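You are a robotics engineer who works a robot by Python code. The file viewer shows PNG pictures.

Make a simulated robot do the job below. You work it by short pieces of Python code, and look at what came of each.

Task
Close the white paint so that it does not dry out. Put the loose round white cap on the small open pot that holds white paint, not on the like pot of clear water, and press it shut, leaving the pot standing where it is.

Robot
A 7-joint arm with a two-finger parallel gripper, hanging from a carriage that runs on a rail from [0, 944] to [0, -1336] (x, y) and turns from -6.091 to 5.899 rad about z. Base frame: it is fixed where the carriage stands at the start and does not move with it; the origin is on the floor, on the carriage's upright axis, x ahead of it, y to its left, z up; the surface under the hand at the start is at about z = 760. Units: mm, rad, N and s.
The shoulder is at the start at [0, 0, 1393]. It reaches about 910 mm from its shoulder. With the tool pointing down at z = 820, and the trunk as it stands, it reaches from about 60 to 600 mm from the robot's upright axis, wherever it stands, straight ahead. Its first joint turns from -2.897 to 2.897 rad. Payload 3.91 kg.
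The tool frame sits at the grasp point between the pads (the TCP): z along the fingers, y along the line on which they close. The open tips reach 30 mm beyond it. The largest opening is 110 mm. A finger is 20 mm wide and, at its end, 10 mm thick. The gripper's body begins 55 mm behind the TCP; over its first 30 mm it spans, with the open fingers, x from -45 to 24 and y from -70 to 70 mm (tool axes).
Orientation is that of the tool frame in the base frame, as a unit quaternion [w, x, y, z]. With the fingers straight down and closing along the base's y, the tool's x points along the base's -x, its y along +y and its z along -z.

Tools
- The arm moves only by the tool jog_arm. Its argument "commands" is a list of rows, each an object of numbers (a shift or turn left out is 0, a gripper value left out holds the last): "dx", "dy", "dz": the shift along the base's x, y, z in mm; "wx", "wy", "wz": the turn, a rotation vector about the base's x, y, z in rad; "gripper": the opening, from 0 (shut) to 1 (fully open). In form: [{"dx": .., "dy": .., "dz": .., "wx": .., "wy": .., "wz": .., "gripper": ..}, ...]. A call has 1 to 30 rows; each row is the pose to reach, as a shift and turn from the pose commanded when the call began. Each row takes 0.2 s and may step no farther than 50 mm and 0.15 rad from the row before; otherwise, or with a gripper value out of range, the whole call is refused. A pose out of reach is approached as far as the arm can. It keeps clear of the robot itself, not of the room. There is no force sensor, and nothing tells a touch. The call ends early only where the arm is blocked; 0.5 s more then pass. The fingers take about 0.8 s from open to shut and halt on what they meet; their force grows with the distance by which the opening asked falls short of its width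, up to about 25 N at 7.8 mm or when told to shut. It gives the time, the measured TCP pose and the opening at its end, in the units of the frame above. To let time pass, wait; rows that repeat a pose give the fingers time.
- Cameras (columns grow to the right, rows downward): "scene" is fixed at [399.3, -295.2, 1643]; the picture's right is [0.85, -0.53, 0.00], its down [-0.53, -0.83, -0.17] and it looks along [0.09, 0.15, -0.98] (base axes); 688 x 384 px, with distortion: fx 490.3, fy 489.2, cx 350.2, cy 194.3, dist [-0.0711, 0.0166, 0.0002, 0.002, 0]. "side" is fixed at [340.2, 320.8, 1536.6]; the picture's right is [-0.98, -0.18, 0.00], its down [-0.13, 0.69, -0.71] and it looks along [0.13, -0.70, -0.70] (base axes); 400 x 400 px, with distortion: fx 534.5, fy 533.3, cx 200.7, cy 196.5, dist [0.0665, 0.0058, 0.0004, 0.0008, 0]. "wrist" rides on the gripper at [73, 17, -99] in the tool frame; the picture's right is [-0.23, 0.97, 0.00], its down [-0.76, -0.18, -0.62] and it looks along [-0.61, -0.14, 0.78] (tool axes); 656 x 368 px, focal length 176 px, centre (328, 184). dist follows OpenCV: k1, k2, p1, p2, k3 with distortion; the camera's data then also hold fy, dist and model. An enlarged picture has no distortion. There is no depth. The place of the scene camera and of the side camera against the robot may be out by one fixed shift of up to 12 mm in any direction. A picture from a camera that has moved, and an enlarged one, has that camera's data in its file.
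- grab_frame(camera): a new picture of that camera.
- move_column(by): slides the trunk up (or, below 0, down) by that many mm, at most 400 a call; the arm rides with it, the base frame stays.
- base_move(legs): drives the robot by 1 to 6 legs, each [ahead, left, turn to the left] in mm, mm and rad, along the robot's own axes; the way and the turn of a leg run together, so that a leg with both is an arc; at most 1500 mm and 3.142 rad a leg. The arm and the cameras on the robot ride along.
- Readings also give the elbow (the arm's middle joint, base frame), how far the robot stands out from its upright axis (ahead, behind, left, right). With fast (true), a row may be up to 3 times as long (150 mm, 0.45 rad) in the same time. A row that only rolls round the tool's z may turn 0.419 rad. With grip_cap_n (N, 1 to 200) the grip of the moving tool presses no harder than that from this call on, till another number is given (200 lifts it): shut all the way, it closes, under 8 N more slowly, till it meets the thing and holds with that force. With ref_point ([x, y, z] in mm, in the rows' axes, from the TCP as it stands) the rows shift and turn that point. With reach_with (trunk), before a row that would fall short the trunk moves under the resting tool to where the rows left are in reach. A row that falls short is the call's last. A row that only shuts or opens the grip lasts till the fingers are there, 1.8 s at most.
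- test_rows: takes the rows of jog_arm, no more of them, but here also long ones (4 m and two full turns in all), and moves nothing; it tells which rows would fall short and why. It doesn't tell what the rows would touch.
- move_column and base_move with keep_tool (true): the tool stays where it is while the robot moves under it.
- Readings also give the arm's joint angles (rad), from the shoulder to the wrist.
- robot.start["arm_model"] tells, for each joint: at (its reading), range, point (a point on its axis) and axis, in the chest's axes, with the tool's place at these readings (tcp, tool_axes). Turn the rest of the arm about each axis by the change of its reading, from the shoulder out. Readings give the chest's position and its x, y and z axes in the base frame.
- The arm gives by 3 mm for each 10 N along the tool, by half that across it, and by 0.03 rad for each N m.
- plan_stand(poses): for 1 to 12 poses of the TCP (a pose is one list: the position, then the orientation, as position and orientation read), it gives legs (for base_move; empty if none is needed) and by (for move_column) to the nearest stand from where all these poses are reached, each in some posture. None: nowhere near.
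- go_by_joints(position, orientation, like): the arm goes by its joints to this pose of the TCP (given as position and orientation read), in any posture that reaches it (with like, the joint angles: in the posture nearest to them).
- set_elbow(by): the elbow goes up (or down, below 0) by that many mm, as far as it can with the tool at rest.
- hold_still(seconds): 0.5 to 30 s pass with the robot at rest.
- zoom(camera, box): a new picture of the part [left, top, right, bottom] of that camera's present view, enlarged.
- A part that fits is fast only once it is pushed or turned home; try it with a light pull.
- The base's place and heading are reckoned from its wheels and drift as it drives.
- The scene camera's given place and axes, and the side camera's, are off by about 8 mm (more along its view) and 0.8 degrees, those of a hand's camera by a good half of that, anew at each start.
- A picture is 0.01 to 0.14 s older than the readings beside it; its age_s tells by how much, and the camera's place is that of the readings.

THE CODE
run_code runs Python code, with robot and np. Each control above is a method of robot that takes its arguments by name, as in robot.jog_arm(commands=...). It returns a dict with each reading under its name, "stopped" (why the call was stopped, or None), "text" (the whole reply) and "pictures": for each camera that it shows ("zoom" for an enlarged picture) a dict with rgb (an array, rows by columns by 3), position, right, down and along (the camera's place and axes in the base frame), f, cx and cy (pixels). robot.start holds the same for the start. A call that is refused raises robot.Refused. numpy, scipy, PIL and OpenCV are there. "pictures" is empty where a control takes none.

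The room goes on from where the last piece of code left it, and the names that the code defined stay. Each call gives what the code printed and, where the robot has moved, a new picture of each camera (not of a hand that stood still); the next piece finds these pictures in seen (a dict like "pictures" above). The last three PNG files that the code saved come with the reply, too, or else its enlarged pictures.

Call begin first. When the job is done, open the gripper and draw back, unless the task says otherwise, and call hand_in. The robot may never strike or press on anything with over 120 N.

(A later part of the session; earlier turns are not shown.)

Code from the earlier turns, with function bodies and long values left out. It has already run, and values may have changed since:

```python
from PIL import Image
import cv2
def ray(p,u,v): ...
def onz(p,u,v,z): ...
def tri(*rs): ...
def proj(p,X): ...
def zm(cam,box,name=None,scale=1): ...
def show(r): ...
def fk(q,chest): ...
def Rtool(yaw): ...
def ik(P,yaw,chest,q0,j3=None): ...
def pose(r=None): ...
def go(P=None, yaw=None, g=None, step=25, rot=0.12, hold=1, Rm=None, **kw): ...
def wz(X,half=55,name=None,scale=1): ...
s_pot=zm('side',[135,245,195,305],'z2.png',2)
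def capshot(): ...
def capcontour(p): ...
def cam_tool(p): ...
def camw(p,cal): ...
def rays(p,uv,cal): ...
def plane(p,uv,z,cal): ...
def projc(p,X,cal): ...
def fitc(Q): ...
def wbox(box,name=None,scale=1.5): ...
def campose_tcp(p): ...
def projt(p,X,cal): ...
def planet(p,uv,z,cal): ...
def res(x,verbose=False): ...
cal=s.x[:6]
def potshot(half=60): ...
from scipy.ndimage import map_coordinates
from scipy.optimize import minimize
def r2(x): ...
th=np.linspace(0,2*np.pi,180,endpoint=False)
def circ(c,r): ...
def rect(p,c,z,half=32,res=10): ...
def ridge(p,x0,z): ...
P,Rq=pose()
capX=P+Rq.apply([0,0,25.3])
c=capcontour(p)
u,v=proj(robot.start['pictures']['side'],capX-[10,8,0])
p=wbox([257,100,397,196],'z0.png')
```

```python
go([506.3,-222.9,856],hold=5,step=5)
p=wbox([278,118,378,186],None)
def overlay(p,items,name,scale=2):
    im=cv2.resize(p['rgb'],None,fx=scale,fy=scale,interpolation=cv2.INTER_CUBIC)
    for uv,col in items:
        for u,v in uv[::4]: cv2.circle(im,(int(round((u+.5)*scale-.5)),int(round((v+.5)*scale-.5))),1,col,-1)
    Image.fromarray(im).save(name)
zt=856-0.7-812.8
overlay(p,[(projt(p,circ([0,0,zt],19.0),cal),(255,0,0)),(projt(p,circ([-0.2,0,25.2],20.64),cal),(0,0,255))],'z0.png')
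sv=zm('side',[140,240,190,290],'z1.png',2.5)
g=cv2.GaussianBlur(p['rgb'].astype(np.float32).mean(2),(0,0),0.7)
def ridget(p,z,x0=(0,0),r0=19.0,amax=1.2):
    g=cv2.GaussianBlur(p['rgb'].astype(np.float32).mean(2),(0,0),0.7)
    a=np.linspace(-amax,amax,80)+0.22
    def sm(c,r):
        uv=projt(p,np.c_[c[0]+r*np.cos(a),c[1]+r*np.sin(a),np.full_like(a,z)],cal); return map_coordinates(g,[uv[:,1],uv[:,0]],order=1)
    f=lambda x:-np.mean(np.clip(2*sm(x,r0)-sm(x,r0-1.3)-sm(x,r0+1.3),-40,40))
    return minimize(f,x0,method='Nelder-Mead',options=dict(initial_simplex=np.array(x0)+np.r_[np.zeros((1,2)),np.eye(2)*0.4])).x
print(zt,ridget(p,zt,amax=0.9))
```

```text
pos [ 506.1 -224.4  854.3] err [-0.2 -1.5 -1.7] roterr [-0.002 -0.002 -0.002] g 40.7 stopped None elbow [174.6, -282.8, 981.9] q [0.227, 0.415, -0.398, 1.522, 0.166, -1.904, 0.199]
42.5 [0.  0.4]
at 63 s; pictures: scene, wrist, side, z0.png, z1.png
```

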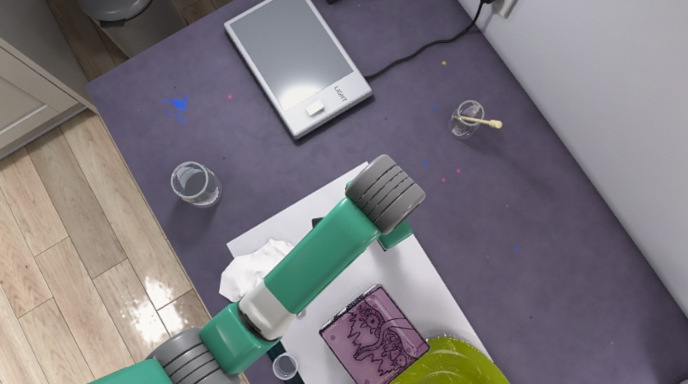

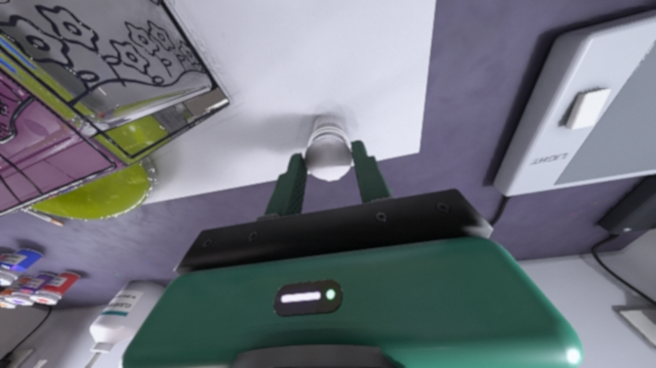

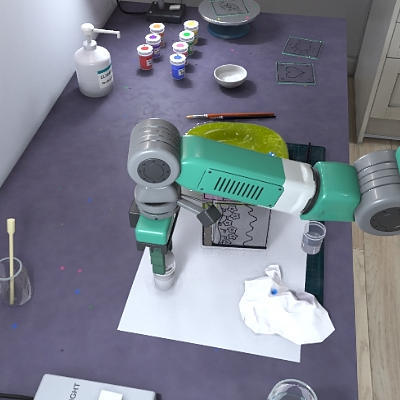

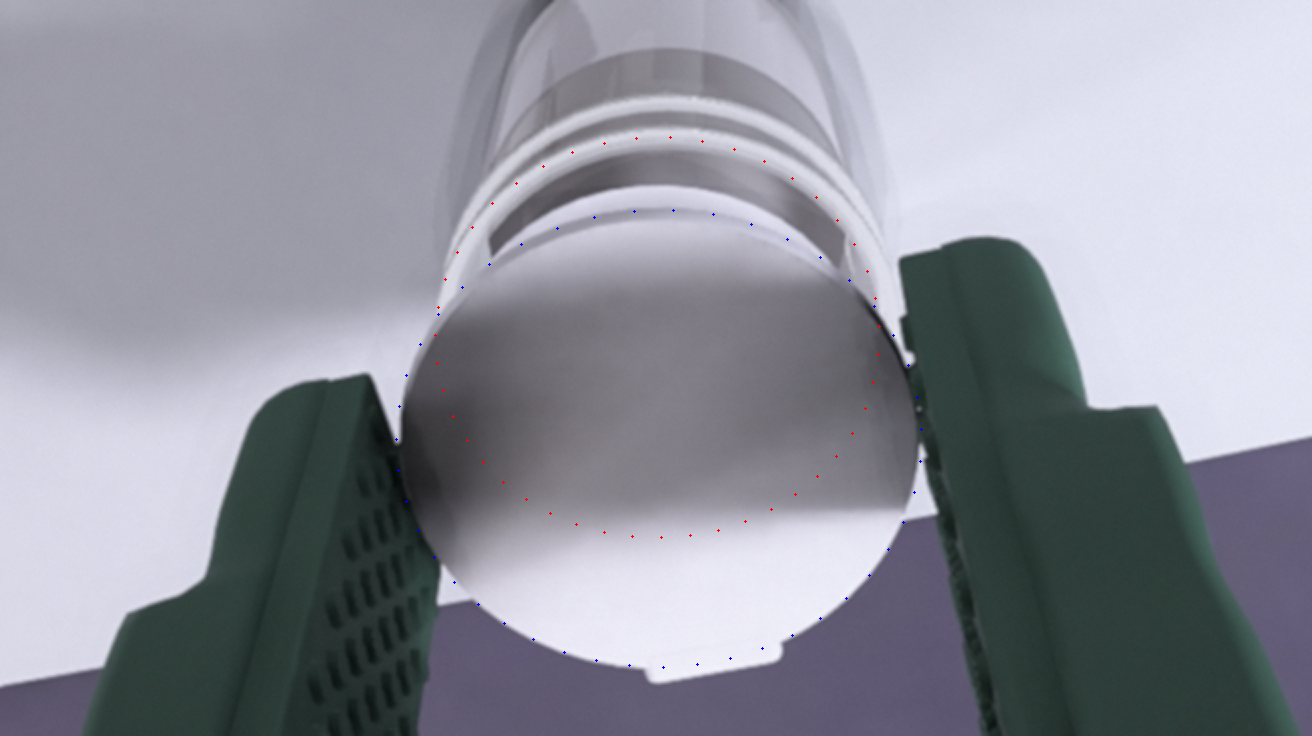

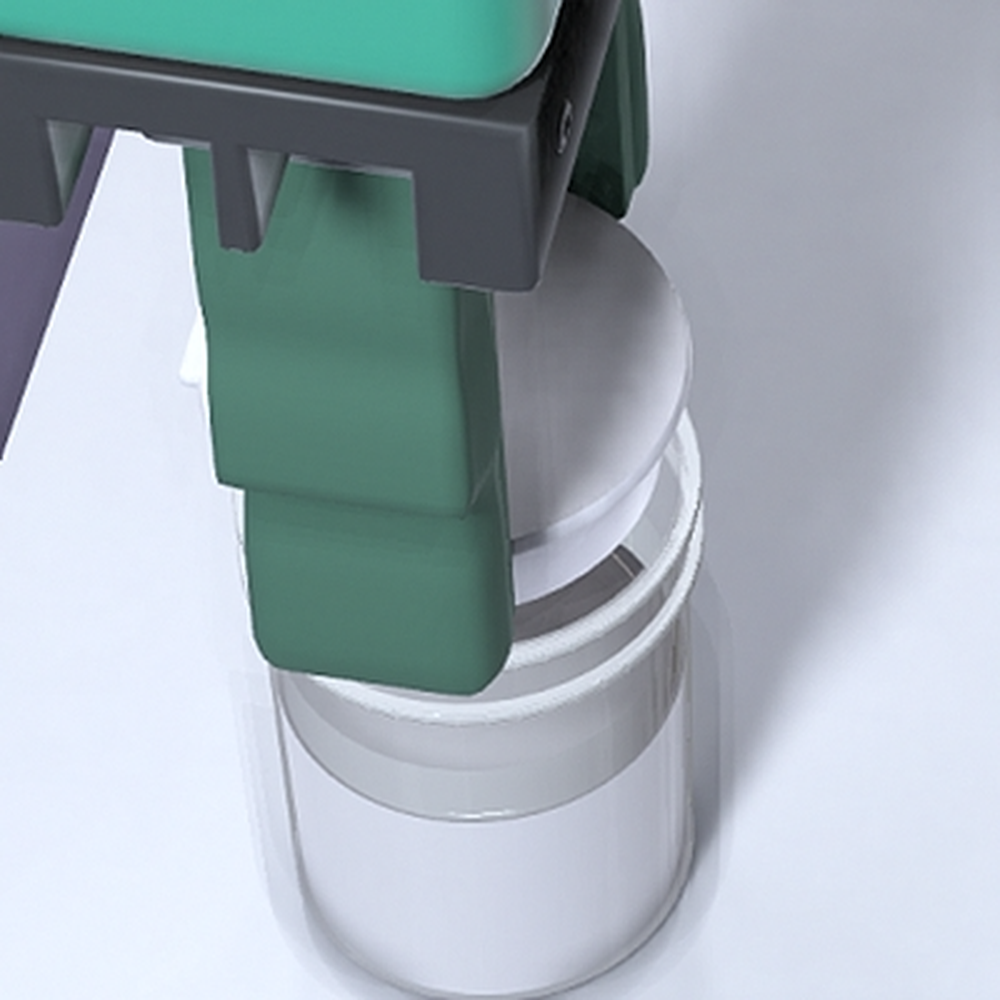

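```python
# side camera: locate the pot's rim in its own frame from the earlier clear view (800 px picture of box 135..195)
pts=np.array([(228,257),(531,257),(380,136),(380,376)])/2
Q=np.array([onz(s_pot,u-.25,v-.25,812.8) for u,v in pts]); k=fitc(Q); print(k)
c0=np.array([k[0],k[1],812.8])
th2=th
items=[(proj(sv,circ(c0,k[2])),(255,0,0)),(proj(sv,circ(c0+[0,0,17.3],20.5)),(0,0,255)),(proj(sv,circ(c0+[0,0,5],17.5)),(0,160,0))]
overlay(sv,items,'z0.png',scale=3)
```

```text
[ 504.283 -226.112   19.353]
at 63 s; pictures: z0.png
```

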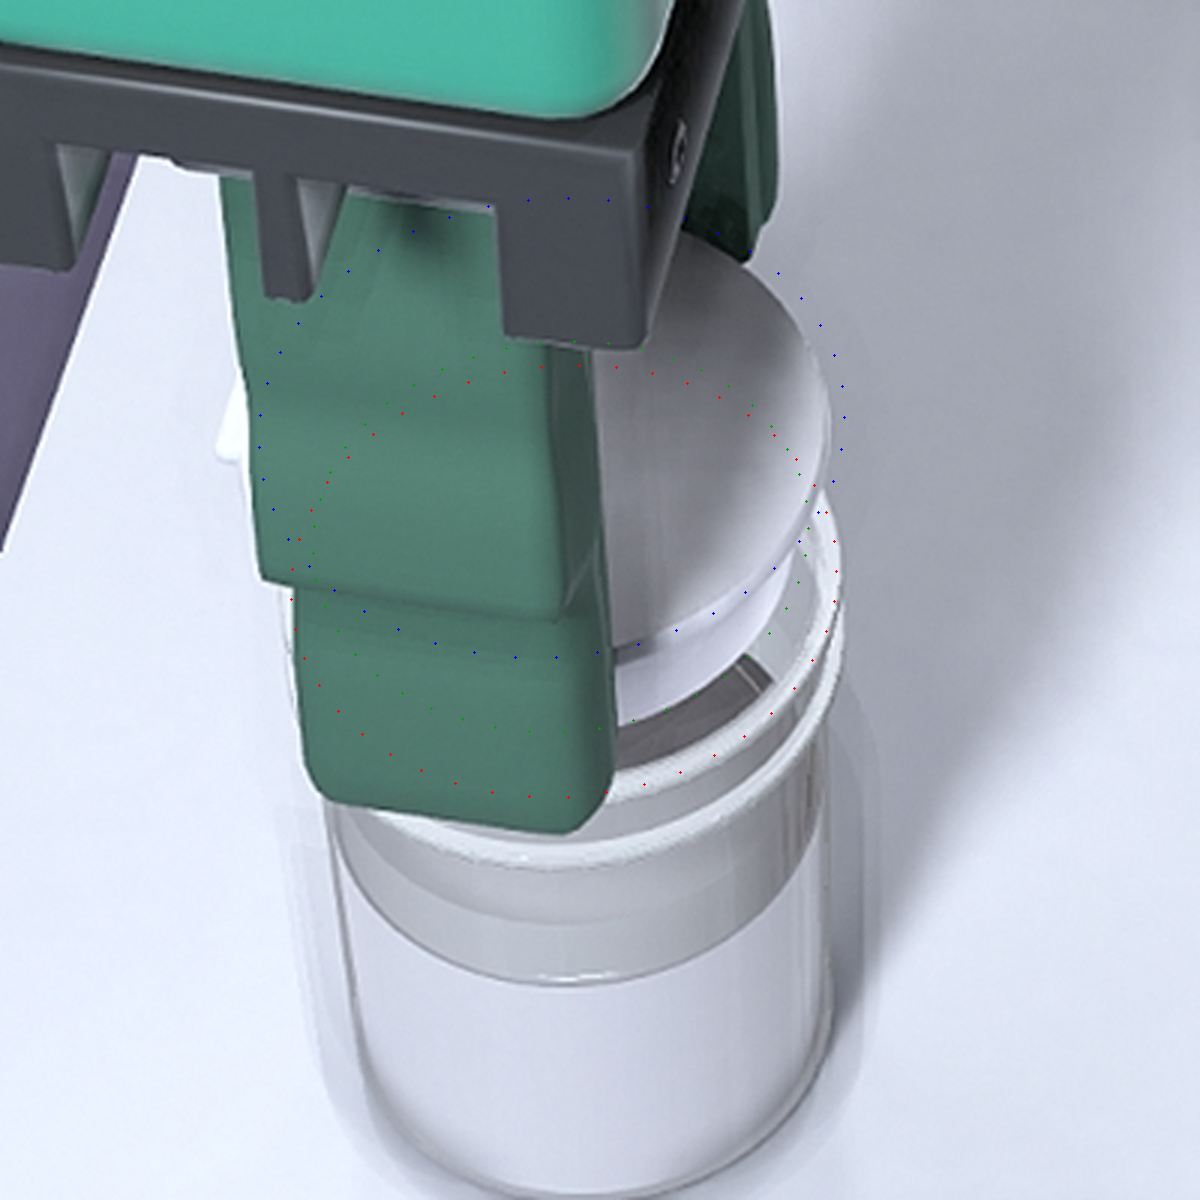

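```python
def look(zcmd,n0='z0.png',n1='z1.png'):
    p=wbox([278,118,378,186],None)
    zt=zcmd-0.7-812.8
    overlay(p,[(projt(p,circ([-0.6,0,zt],19.0),cal),(255,0,0)),(projt(p,circ([-0.6,0,25.2],20.45),cal),(0,0,255))],n0)
    sv=zm('side',[140,240,190,290])
    overlay(sv,[(proj(sv,circ(c0,k[2])),(255,0,0)),(proj(sv,circ(c0+[0,0,zt-25.2],20.7)),(0,0,255))],n1,scale=2.5)
    return p,sv
go([505.3,-222.5,854],hold=5,step=5)
p,sv=look(854)
```

```text
pos [ 505.3 -222.4  852.1] err [ 0.   0.1 -1.9] roterr [-0.002 -0.002 -0.002] g 40.7 stopped None elbow [172.7, -281.5, 978.5] q [0.225, 0.41, -0.398, 1.522, 0.164, -1.899, 0.201]
at 64 s; pictures: scene, wrist, side, z0.png, z1.png
```

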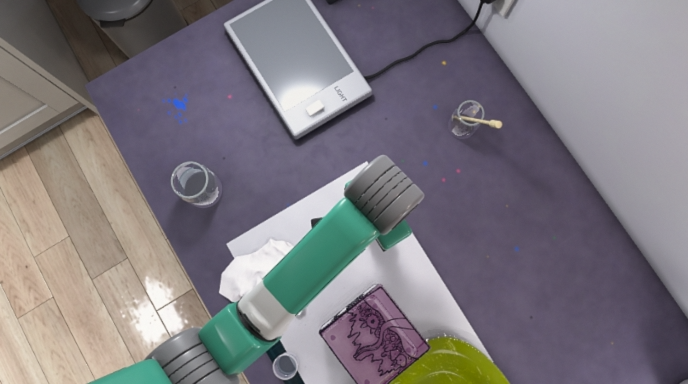

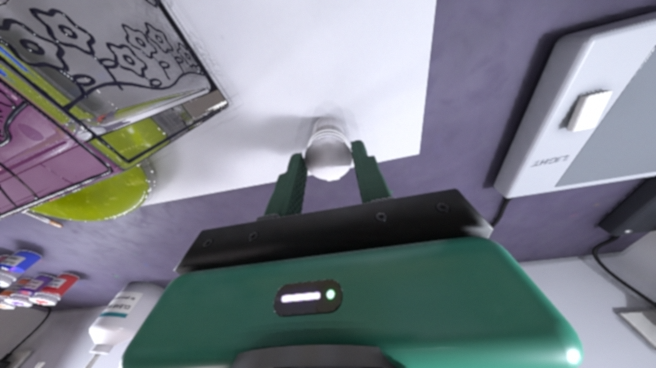

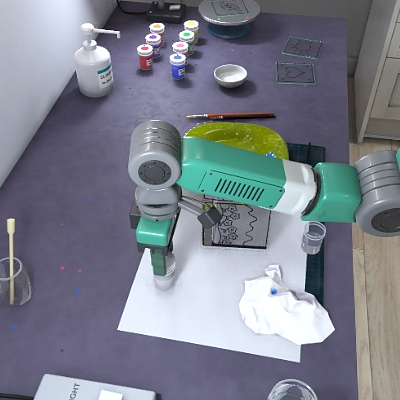

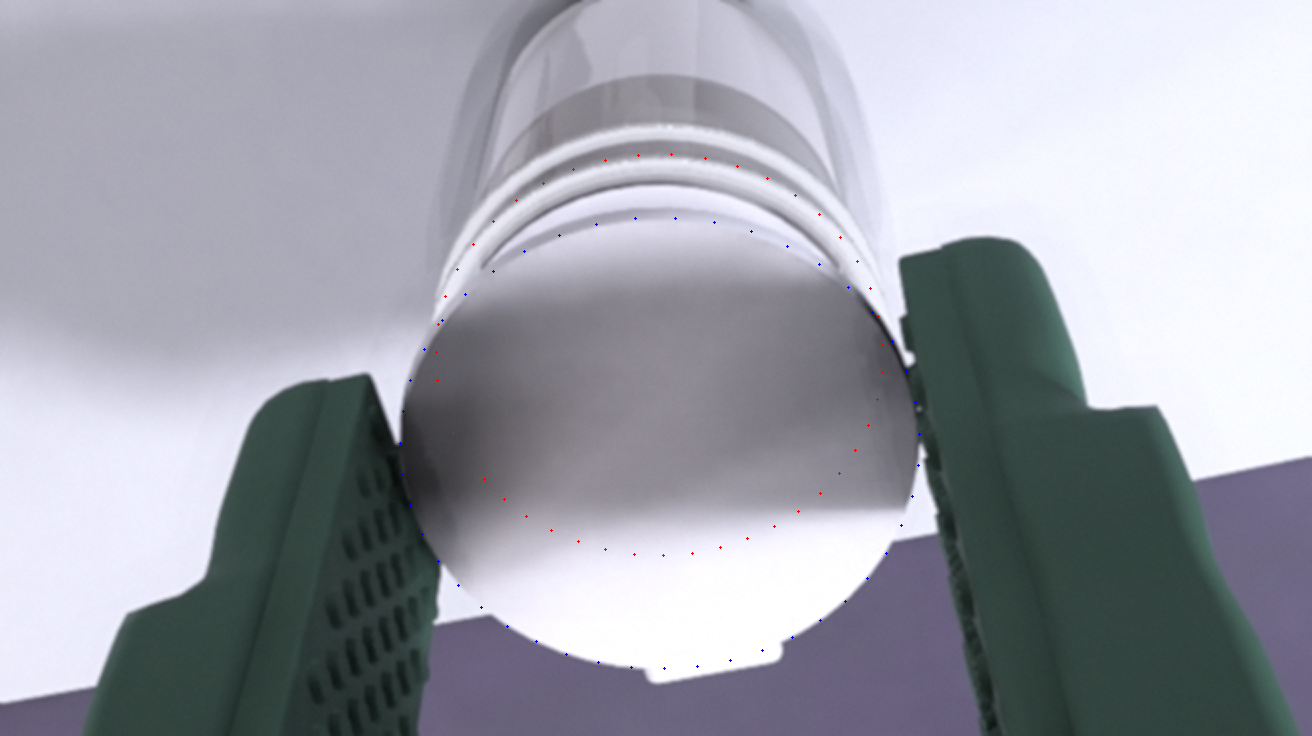

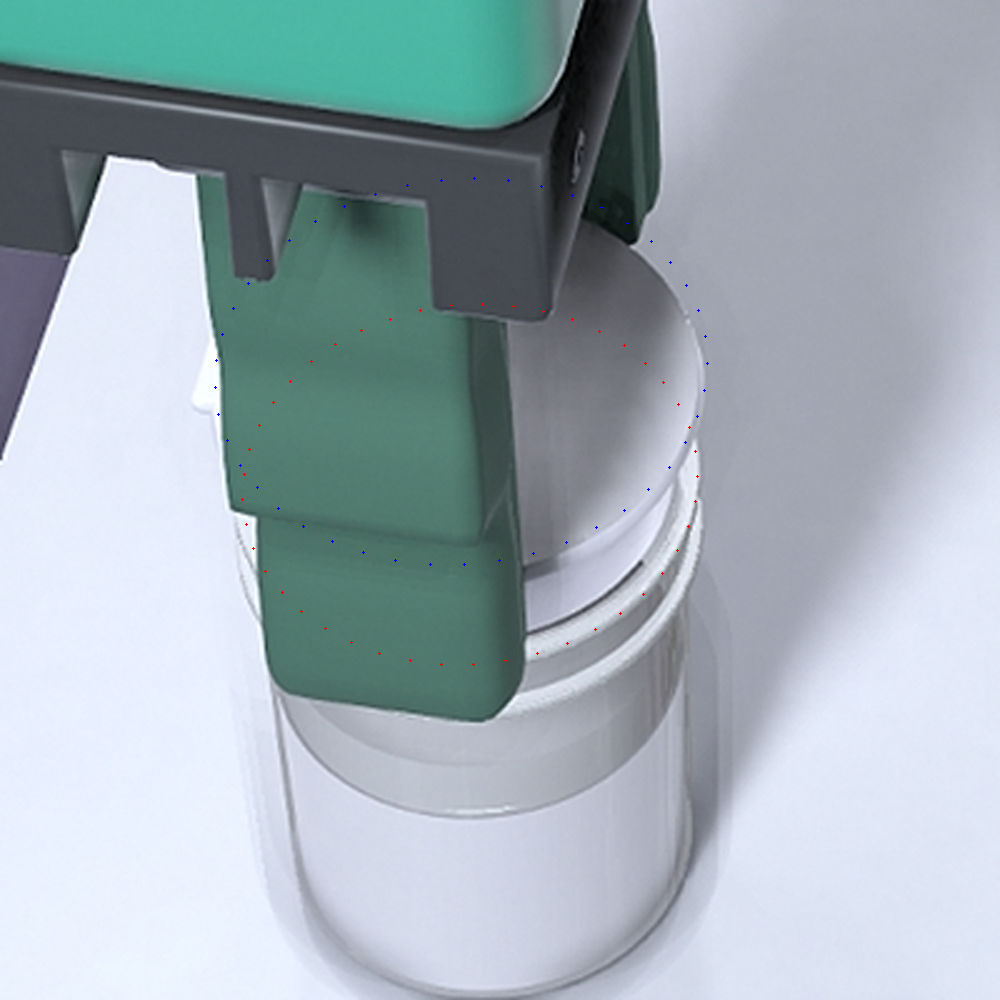

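```python
go([505.3,-222.5,850],hold=5,step=1.5)
p,sv=look(850-1.2)
```

```text
pos [ 505.5 -221.6  847.6] err [ 0.2  0.9 -2.4] roterr [-0.002 -0.002 -0.002] g 40.7 stopped None elbow [172.2, -283.2, 980.1] q [0.225, 0.408, -0.398, 1.515, 0.162, -1.888, 0.199]
at 66 s; pictures: scene, wrist, side, z0.png, z1.png
```

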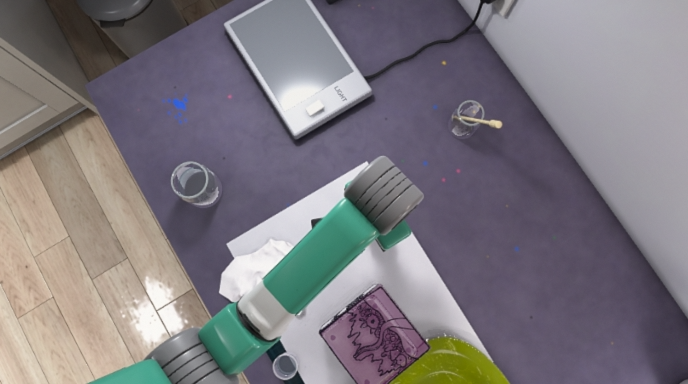

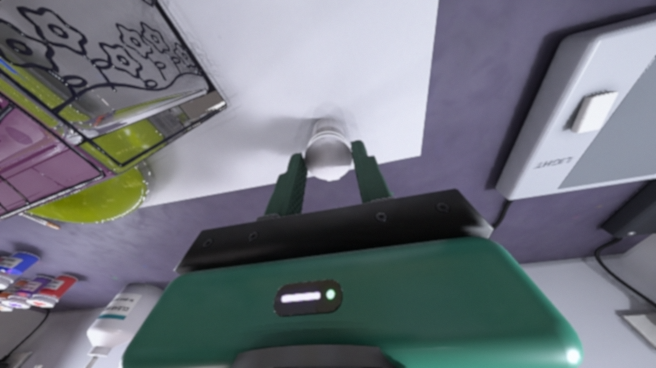

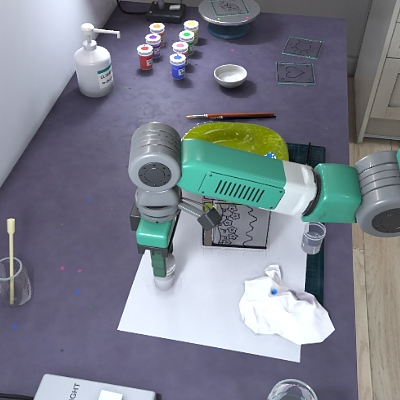

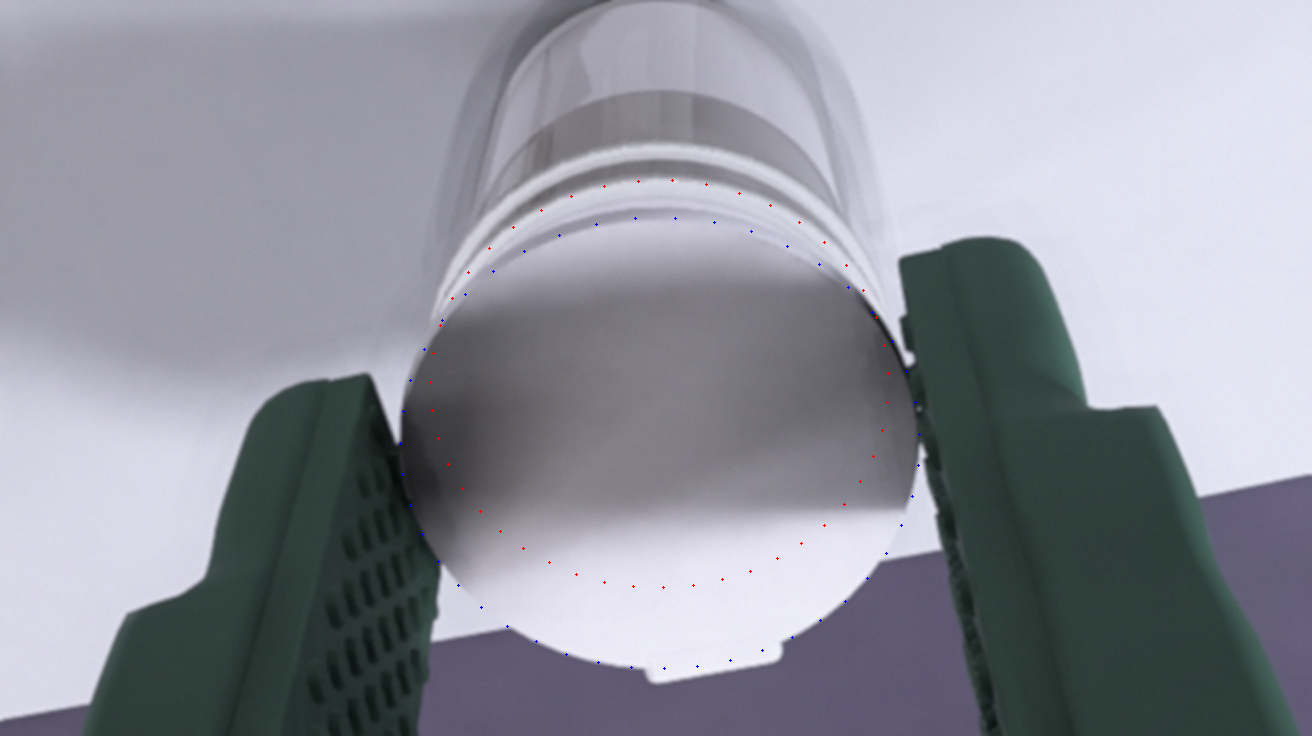

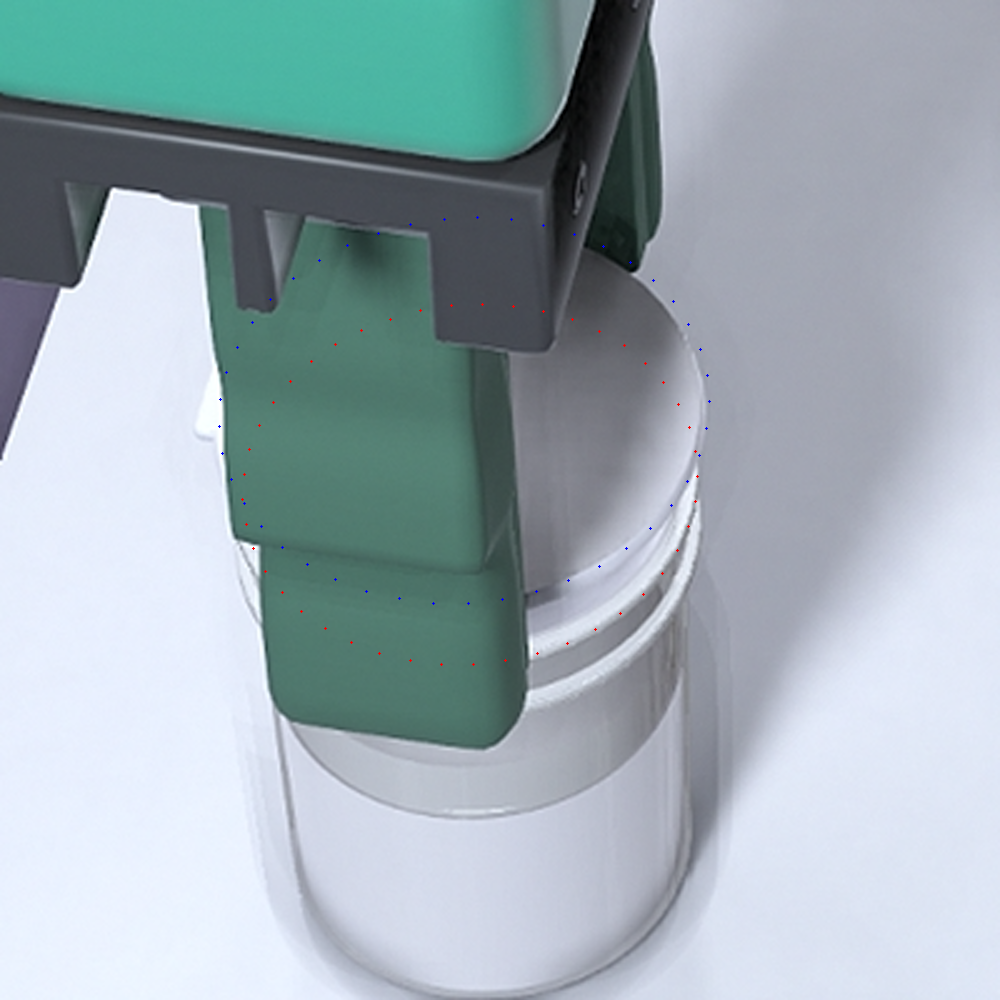

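```python
go([505.4,-222.5,847],hold=5,step=1.0)
p,sv=look(847-1.2)
```

```text
pos [ 506.1 -222.5  845.2] err [ 0.7  0.  -1.8] roterr [-0.002 -0.002 -0.002] g 40.7 stopped None elbow [172.2, -283.2, 980.1] q [0.225, 0.407, -0.4, 1.51, 0.162, -1.883, 0.197]
at 68 s; pictures: scene, wrist, side, z0.png, z1.png
```

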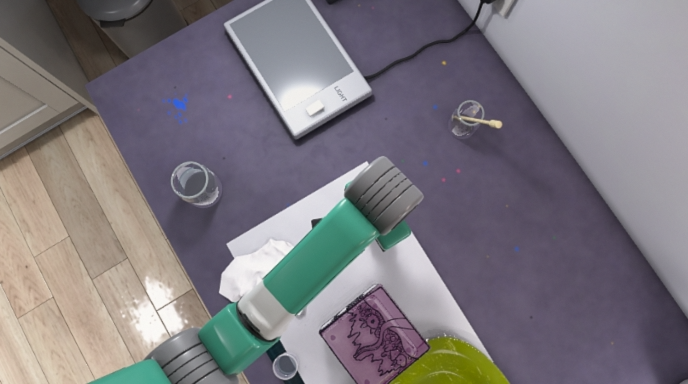

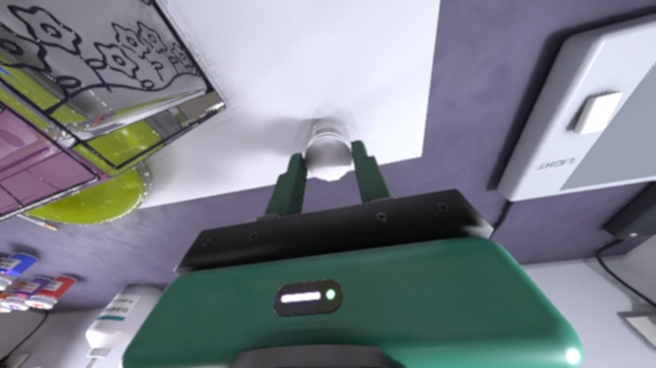

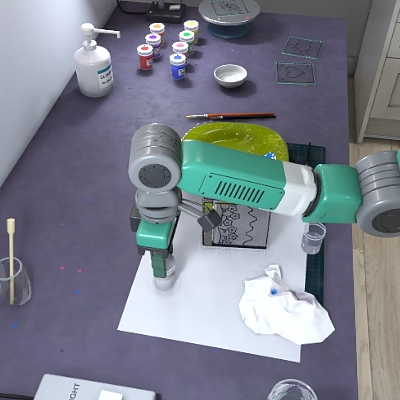

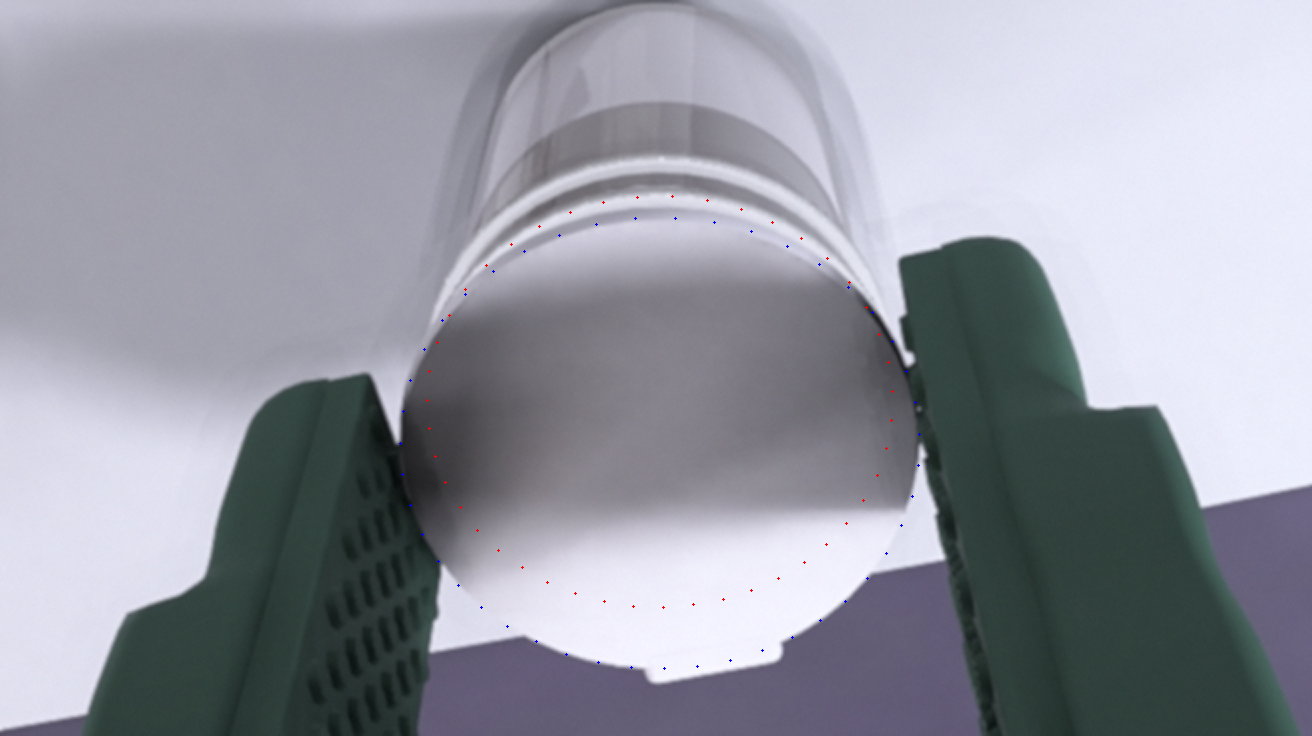

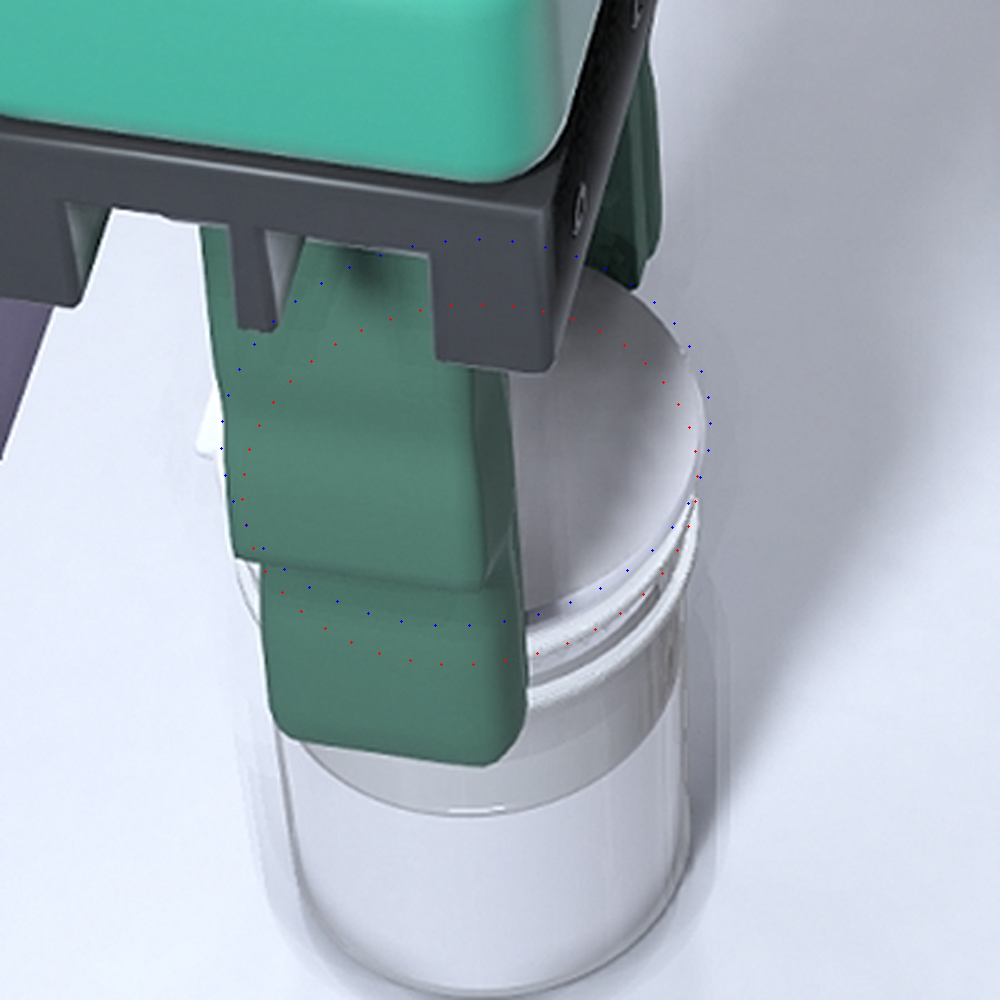

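```python
go(g=0.55,hold=5)
p1=wbox([278,118,378,186],'z0.png',2)
go([505.4,-222.5,885],hold=3,step=8)
sv1=zm('side',[140,245,190,295],'z1.png',2.5)
p2=wz([506,-223,815],half=55,name='z2.png',scale=2)
```

```text
pos [ 506.1 -222.5  845.2] err [ 0.7  0.  -1.8] roterr [-0.002 -0.002  0.002] g 60.8 stopped None elbow [172.2, -283.2, 980.1] q [0.225, 0.407, -0.4, 1.51, 0.162, -1.883, 0.194]
pos [ 504.9 -223.2  882.7] err [-0.5 -0.7 -2.3] roterr [-0.002 -0.002  0.002] g 60.8 stopped None elbow [180.9, -285.2, 983.9] q [0.25, 0.44, -0.428, 1.581, 0.194, -1.977, 0.22]
at 71 s; pictures: scene, wrist, side, z0.png, z1.png, z2.png
```

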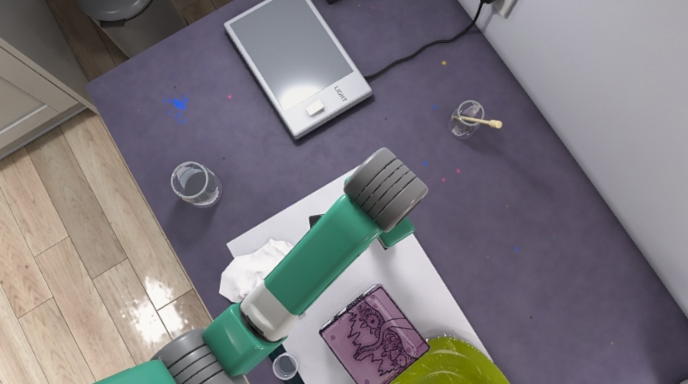

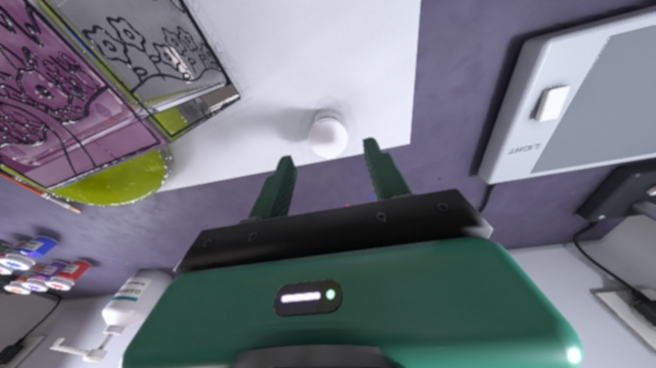

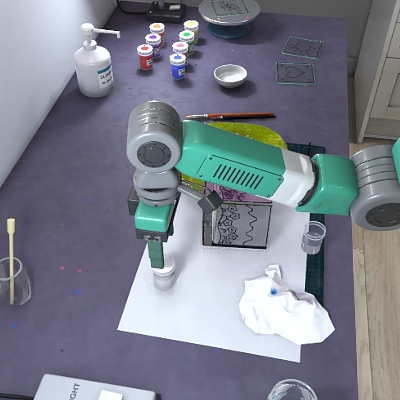

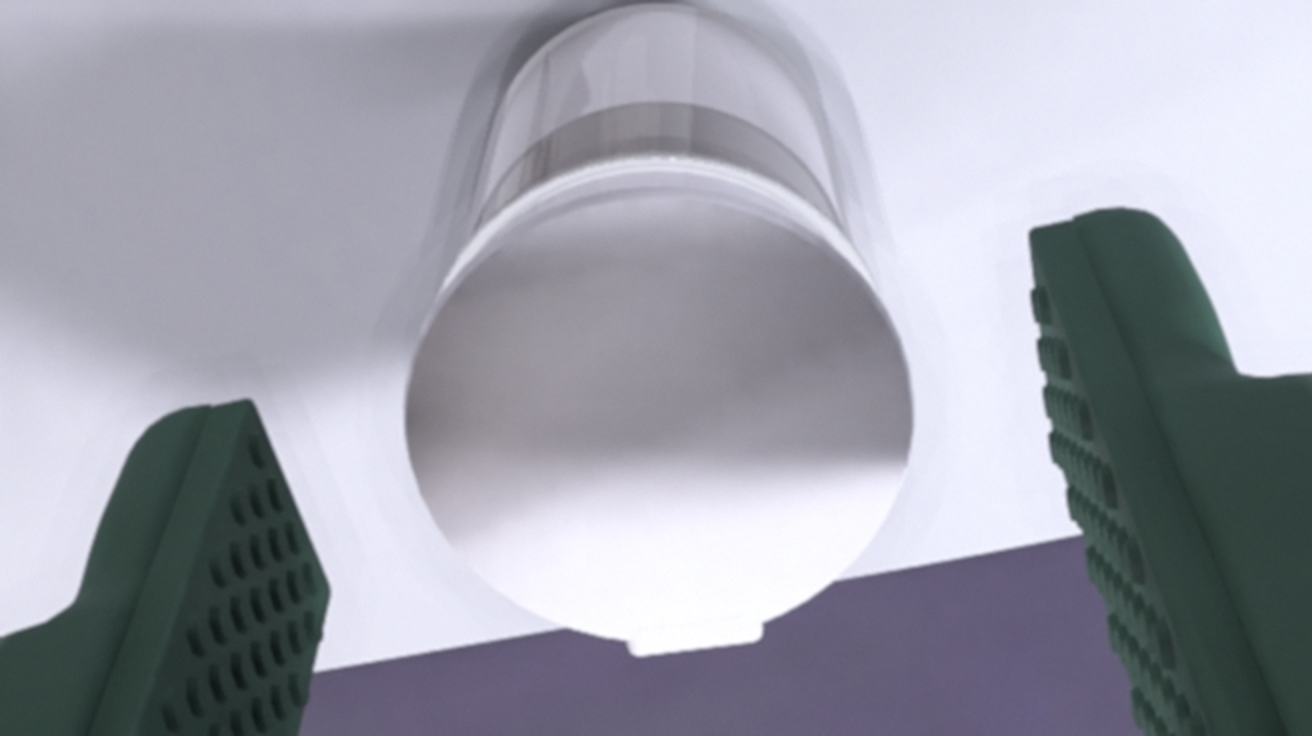

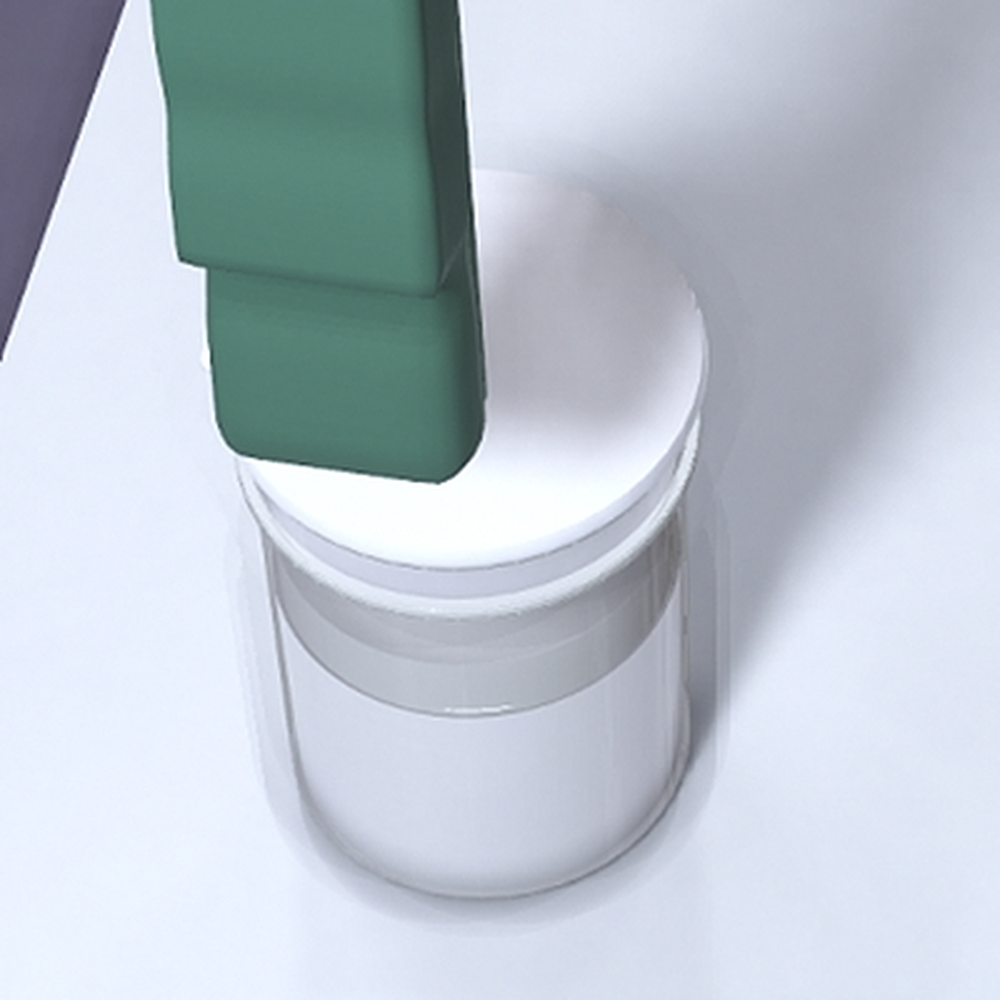

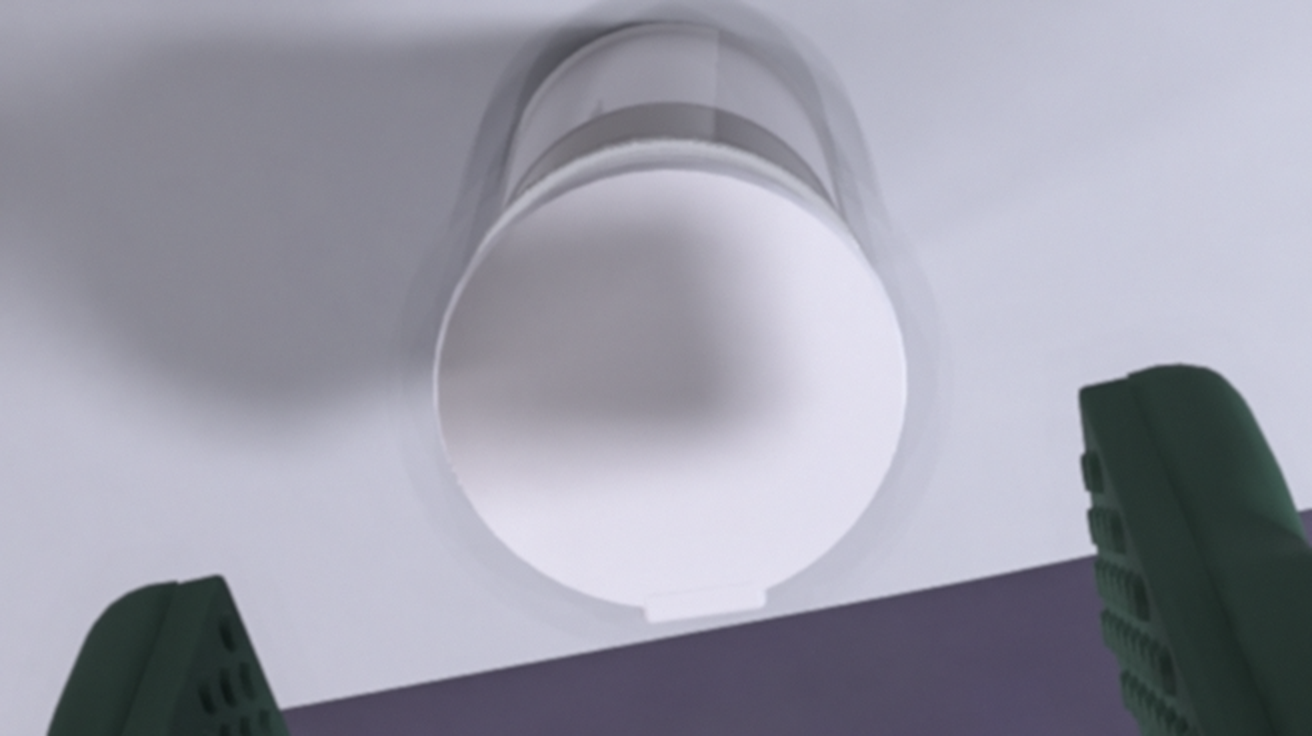

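```python
go(g=0.0,hold=6,grip_cap_n=20)
go([505.8,-222.7,853],hold=3,step=8)
pw=wbox([278,118,378,186],'z2.png',2)
svs=[zm('side',[140,245,190,295])]
for z in [848,845,842,839]:
    r=go([505.8,-222.7,z],hold=4,step=1.5)
    svs.append(zm('side',[140,245,190,295]))
    if r['stopped']: break
Image.fromarray(np.vstack([np.hstack([s_['rgb'] for s_ in ([sv1]+svs)[:3]]),np.hstack([s_['rgb'] for s_ in ([sv1]+svs)[-3:]])])).save('z0.png')
pw=wbox([278,118,378,186],'z1.png',2)
```

```text
pos [ 505.  -223.3  882.7] err [-0.4 -0.8 -2.3] roterr [-0.002 -0.002  0.002] g 0.2 stopped None elbow [180.9, -285.2, 983.9] q [0.25, 0.44, -0.428, 1.581, 0.194, -1.977, 0.22]
pos [ 505.4 -223.3  850.5] err [-0.4 -0.6 -2.5] roterr [-0.002  0.     0.002] g 0.2 stopped None elbow [172.2, -285.2, 982.3] q [0.25, 0.415, -0.431, 1.52, 0.178, -1.895, 0.206]
pos [ 506.6 -223.6  846.8] err [ 0.8 -0.9 -1.2] roterr [-0.002  0.     0.002] g 0.2 stopped None elbow [175.3, -285.7, 982.4] q [0.25, 0.412, -0.431, 1.513, 0.176, -1.887, 0.204]
pos [ 506.3 -223.5  846.7] err [ 0.5 -0.8  1.7] roterr [-0.002  0.     0.002] g 0.2 stopped None elbow [175.3, -285.7, 982.4] q [0.248, 0.414, -0.431, 1.508, 0.178, -1.885, 0.204]
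pos [ 506.7 -223.5  846.6] err [ 0.9 -0.8  4.6] roterr [-0.002 -0.002  0.002] g 0.2 stopped None elbow [175.3, -285.7, 982.4] q [0.25, 0.414, -0.431, 1.51, 0.176, -1.883, 0.204]
pos [ 507.9 -223.1  846.5] err [ 2.1 -0.4  7.5] roterr [-0.002  0.     0.002] g 0.2 stopped None elbow [175.3, -285.7, 982.4] q [0.248, 0.414, -0.429, 1.506, 0.178, -1.883, 0.202]
at 81 s; pictures: scene, wrist, side, z2.png, z0.png, z1.png
```

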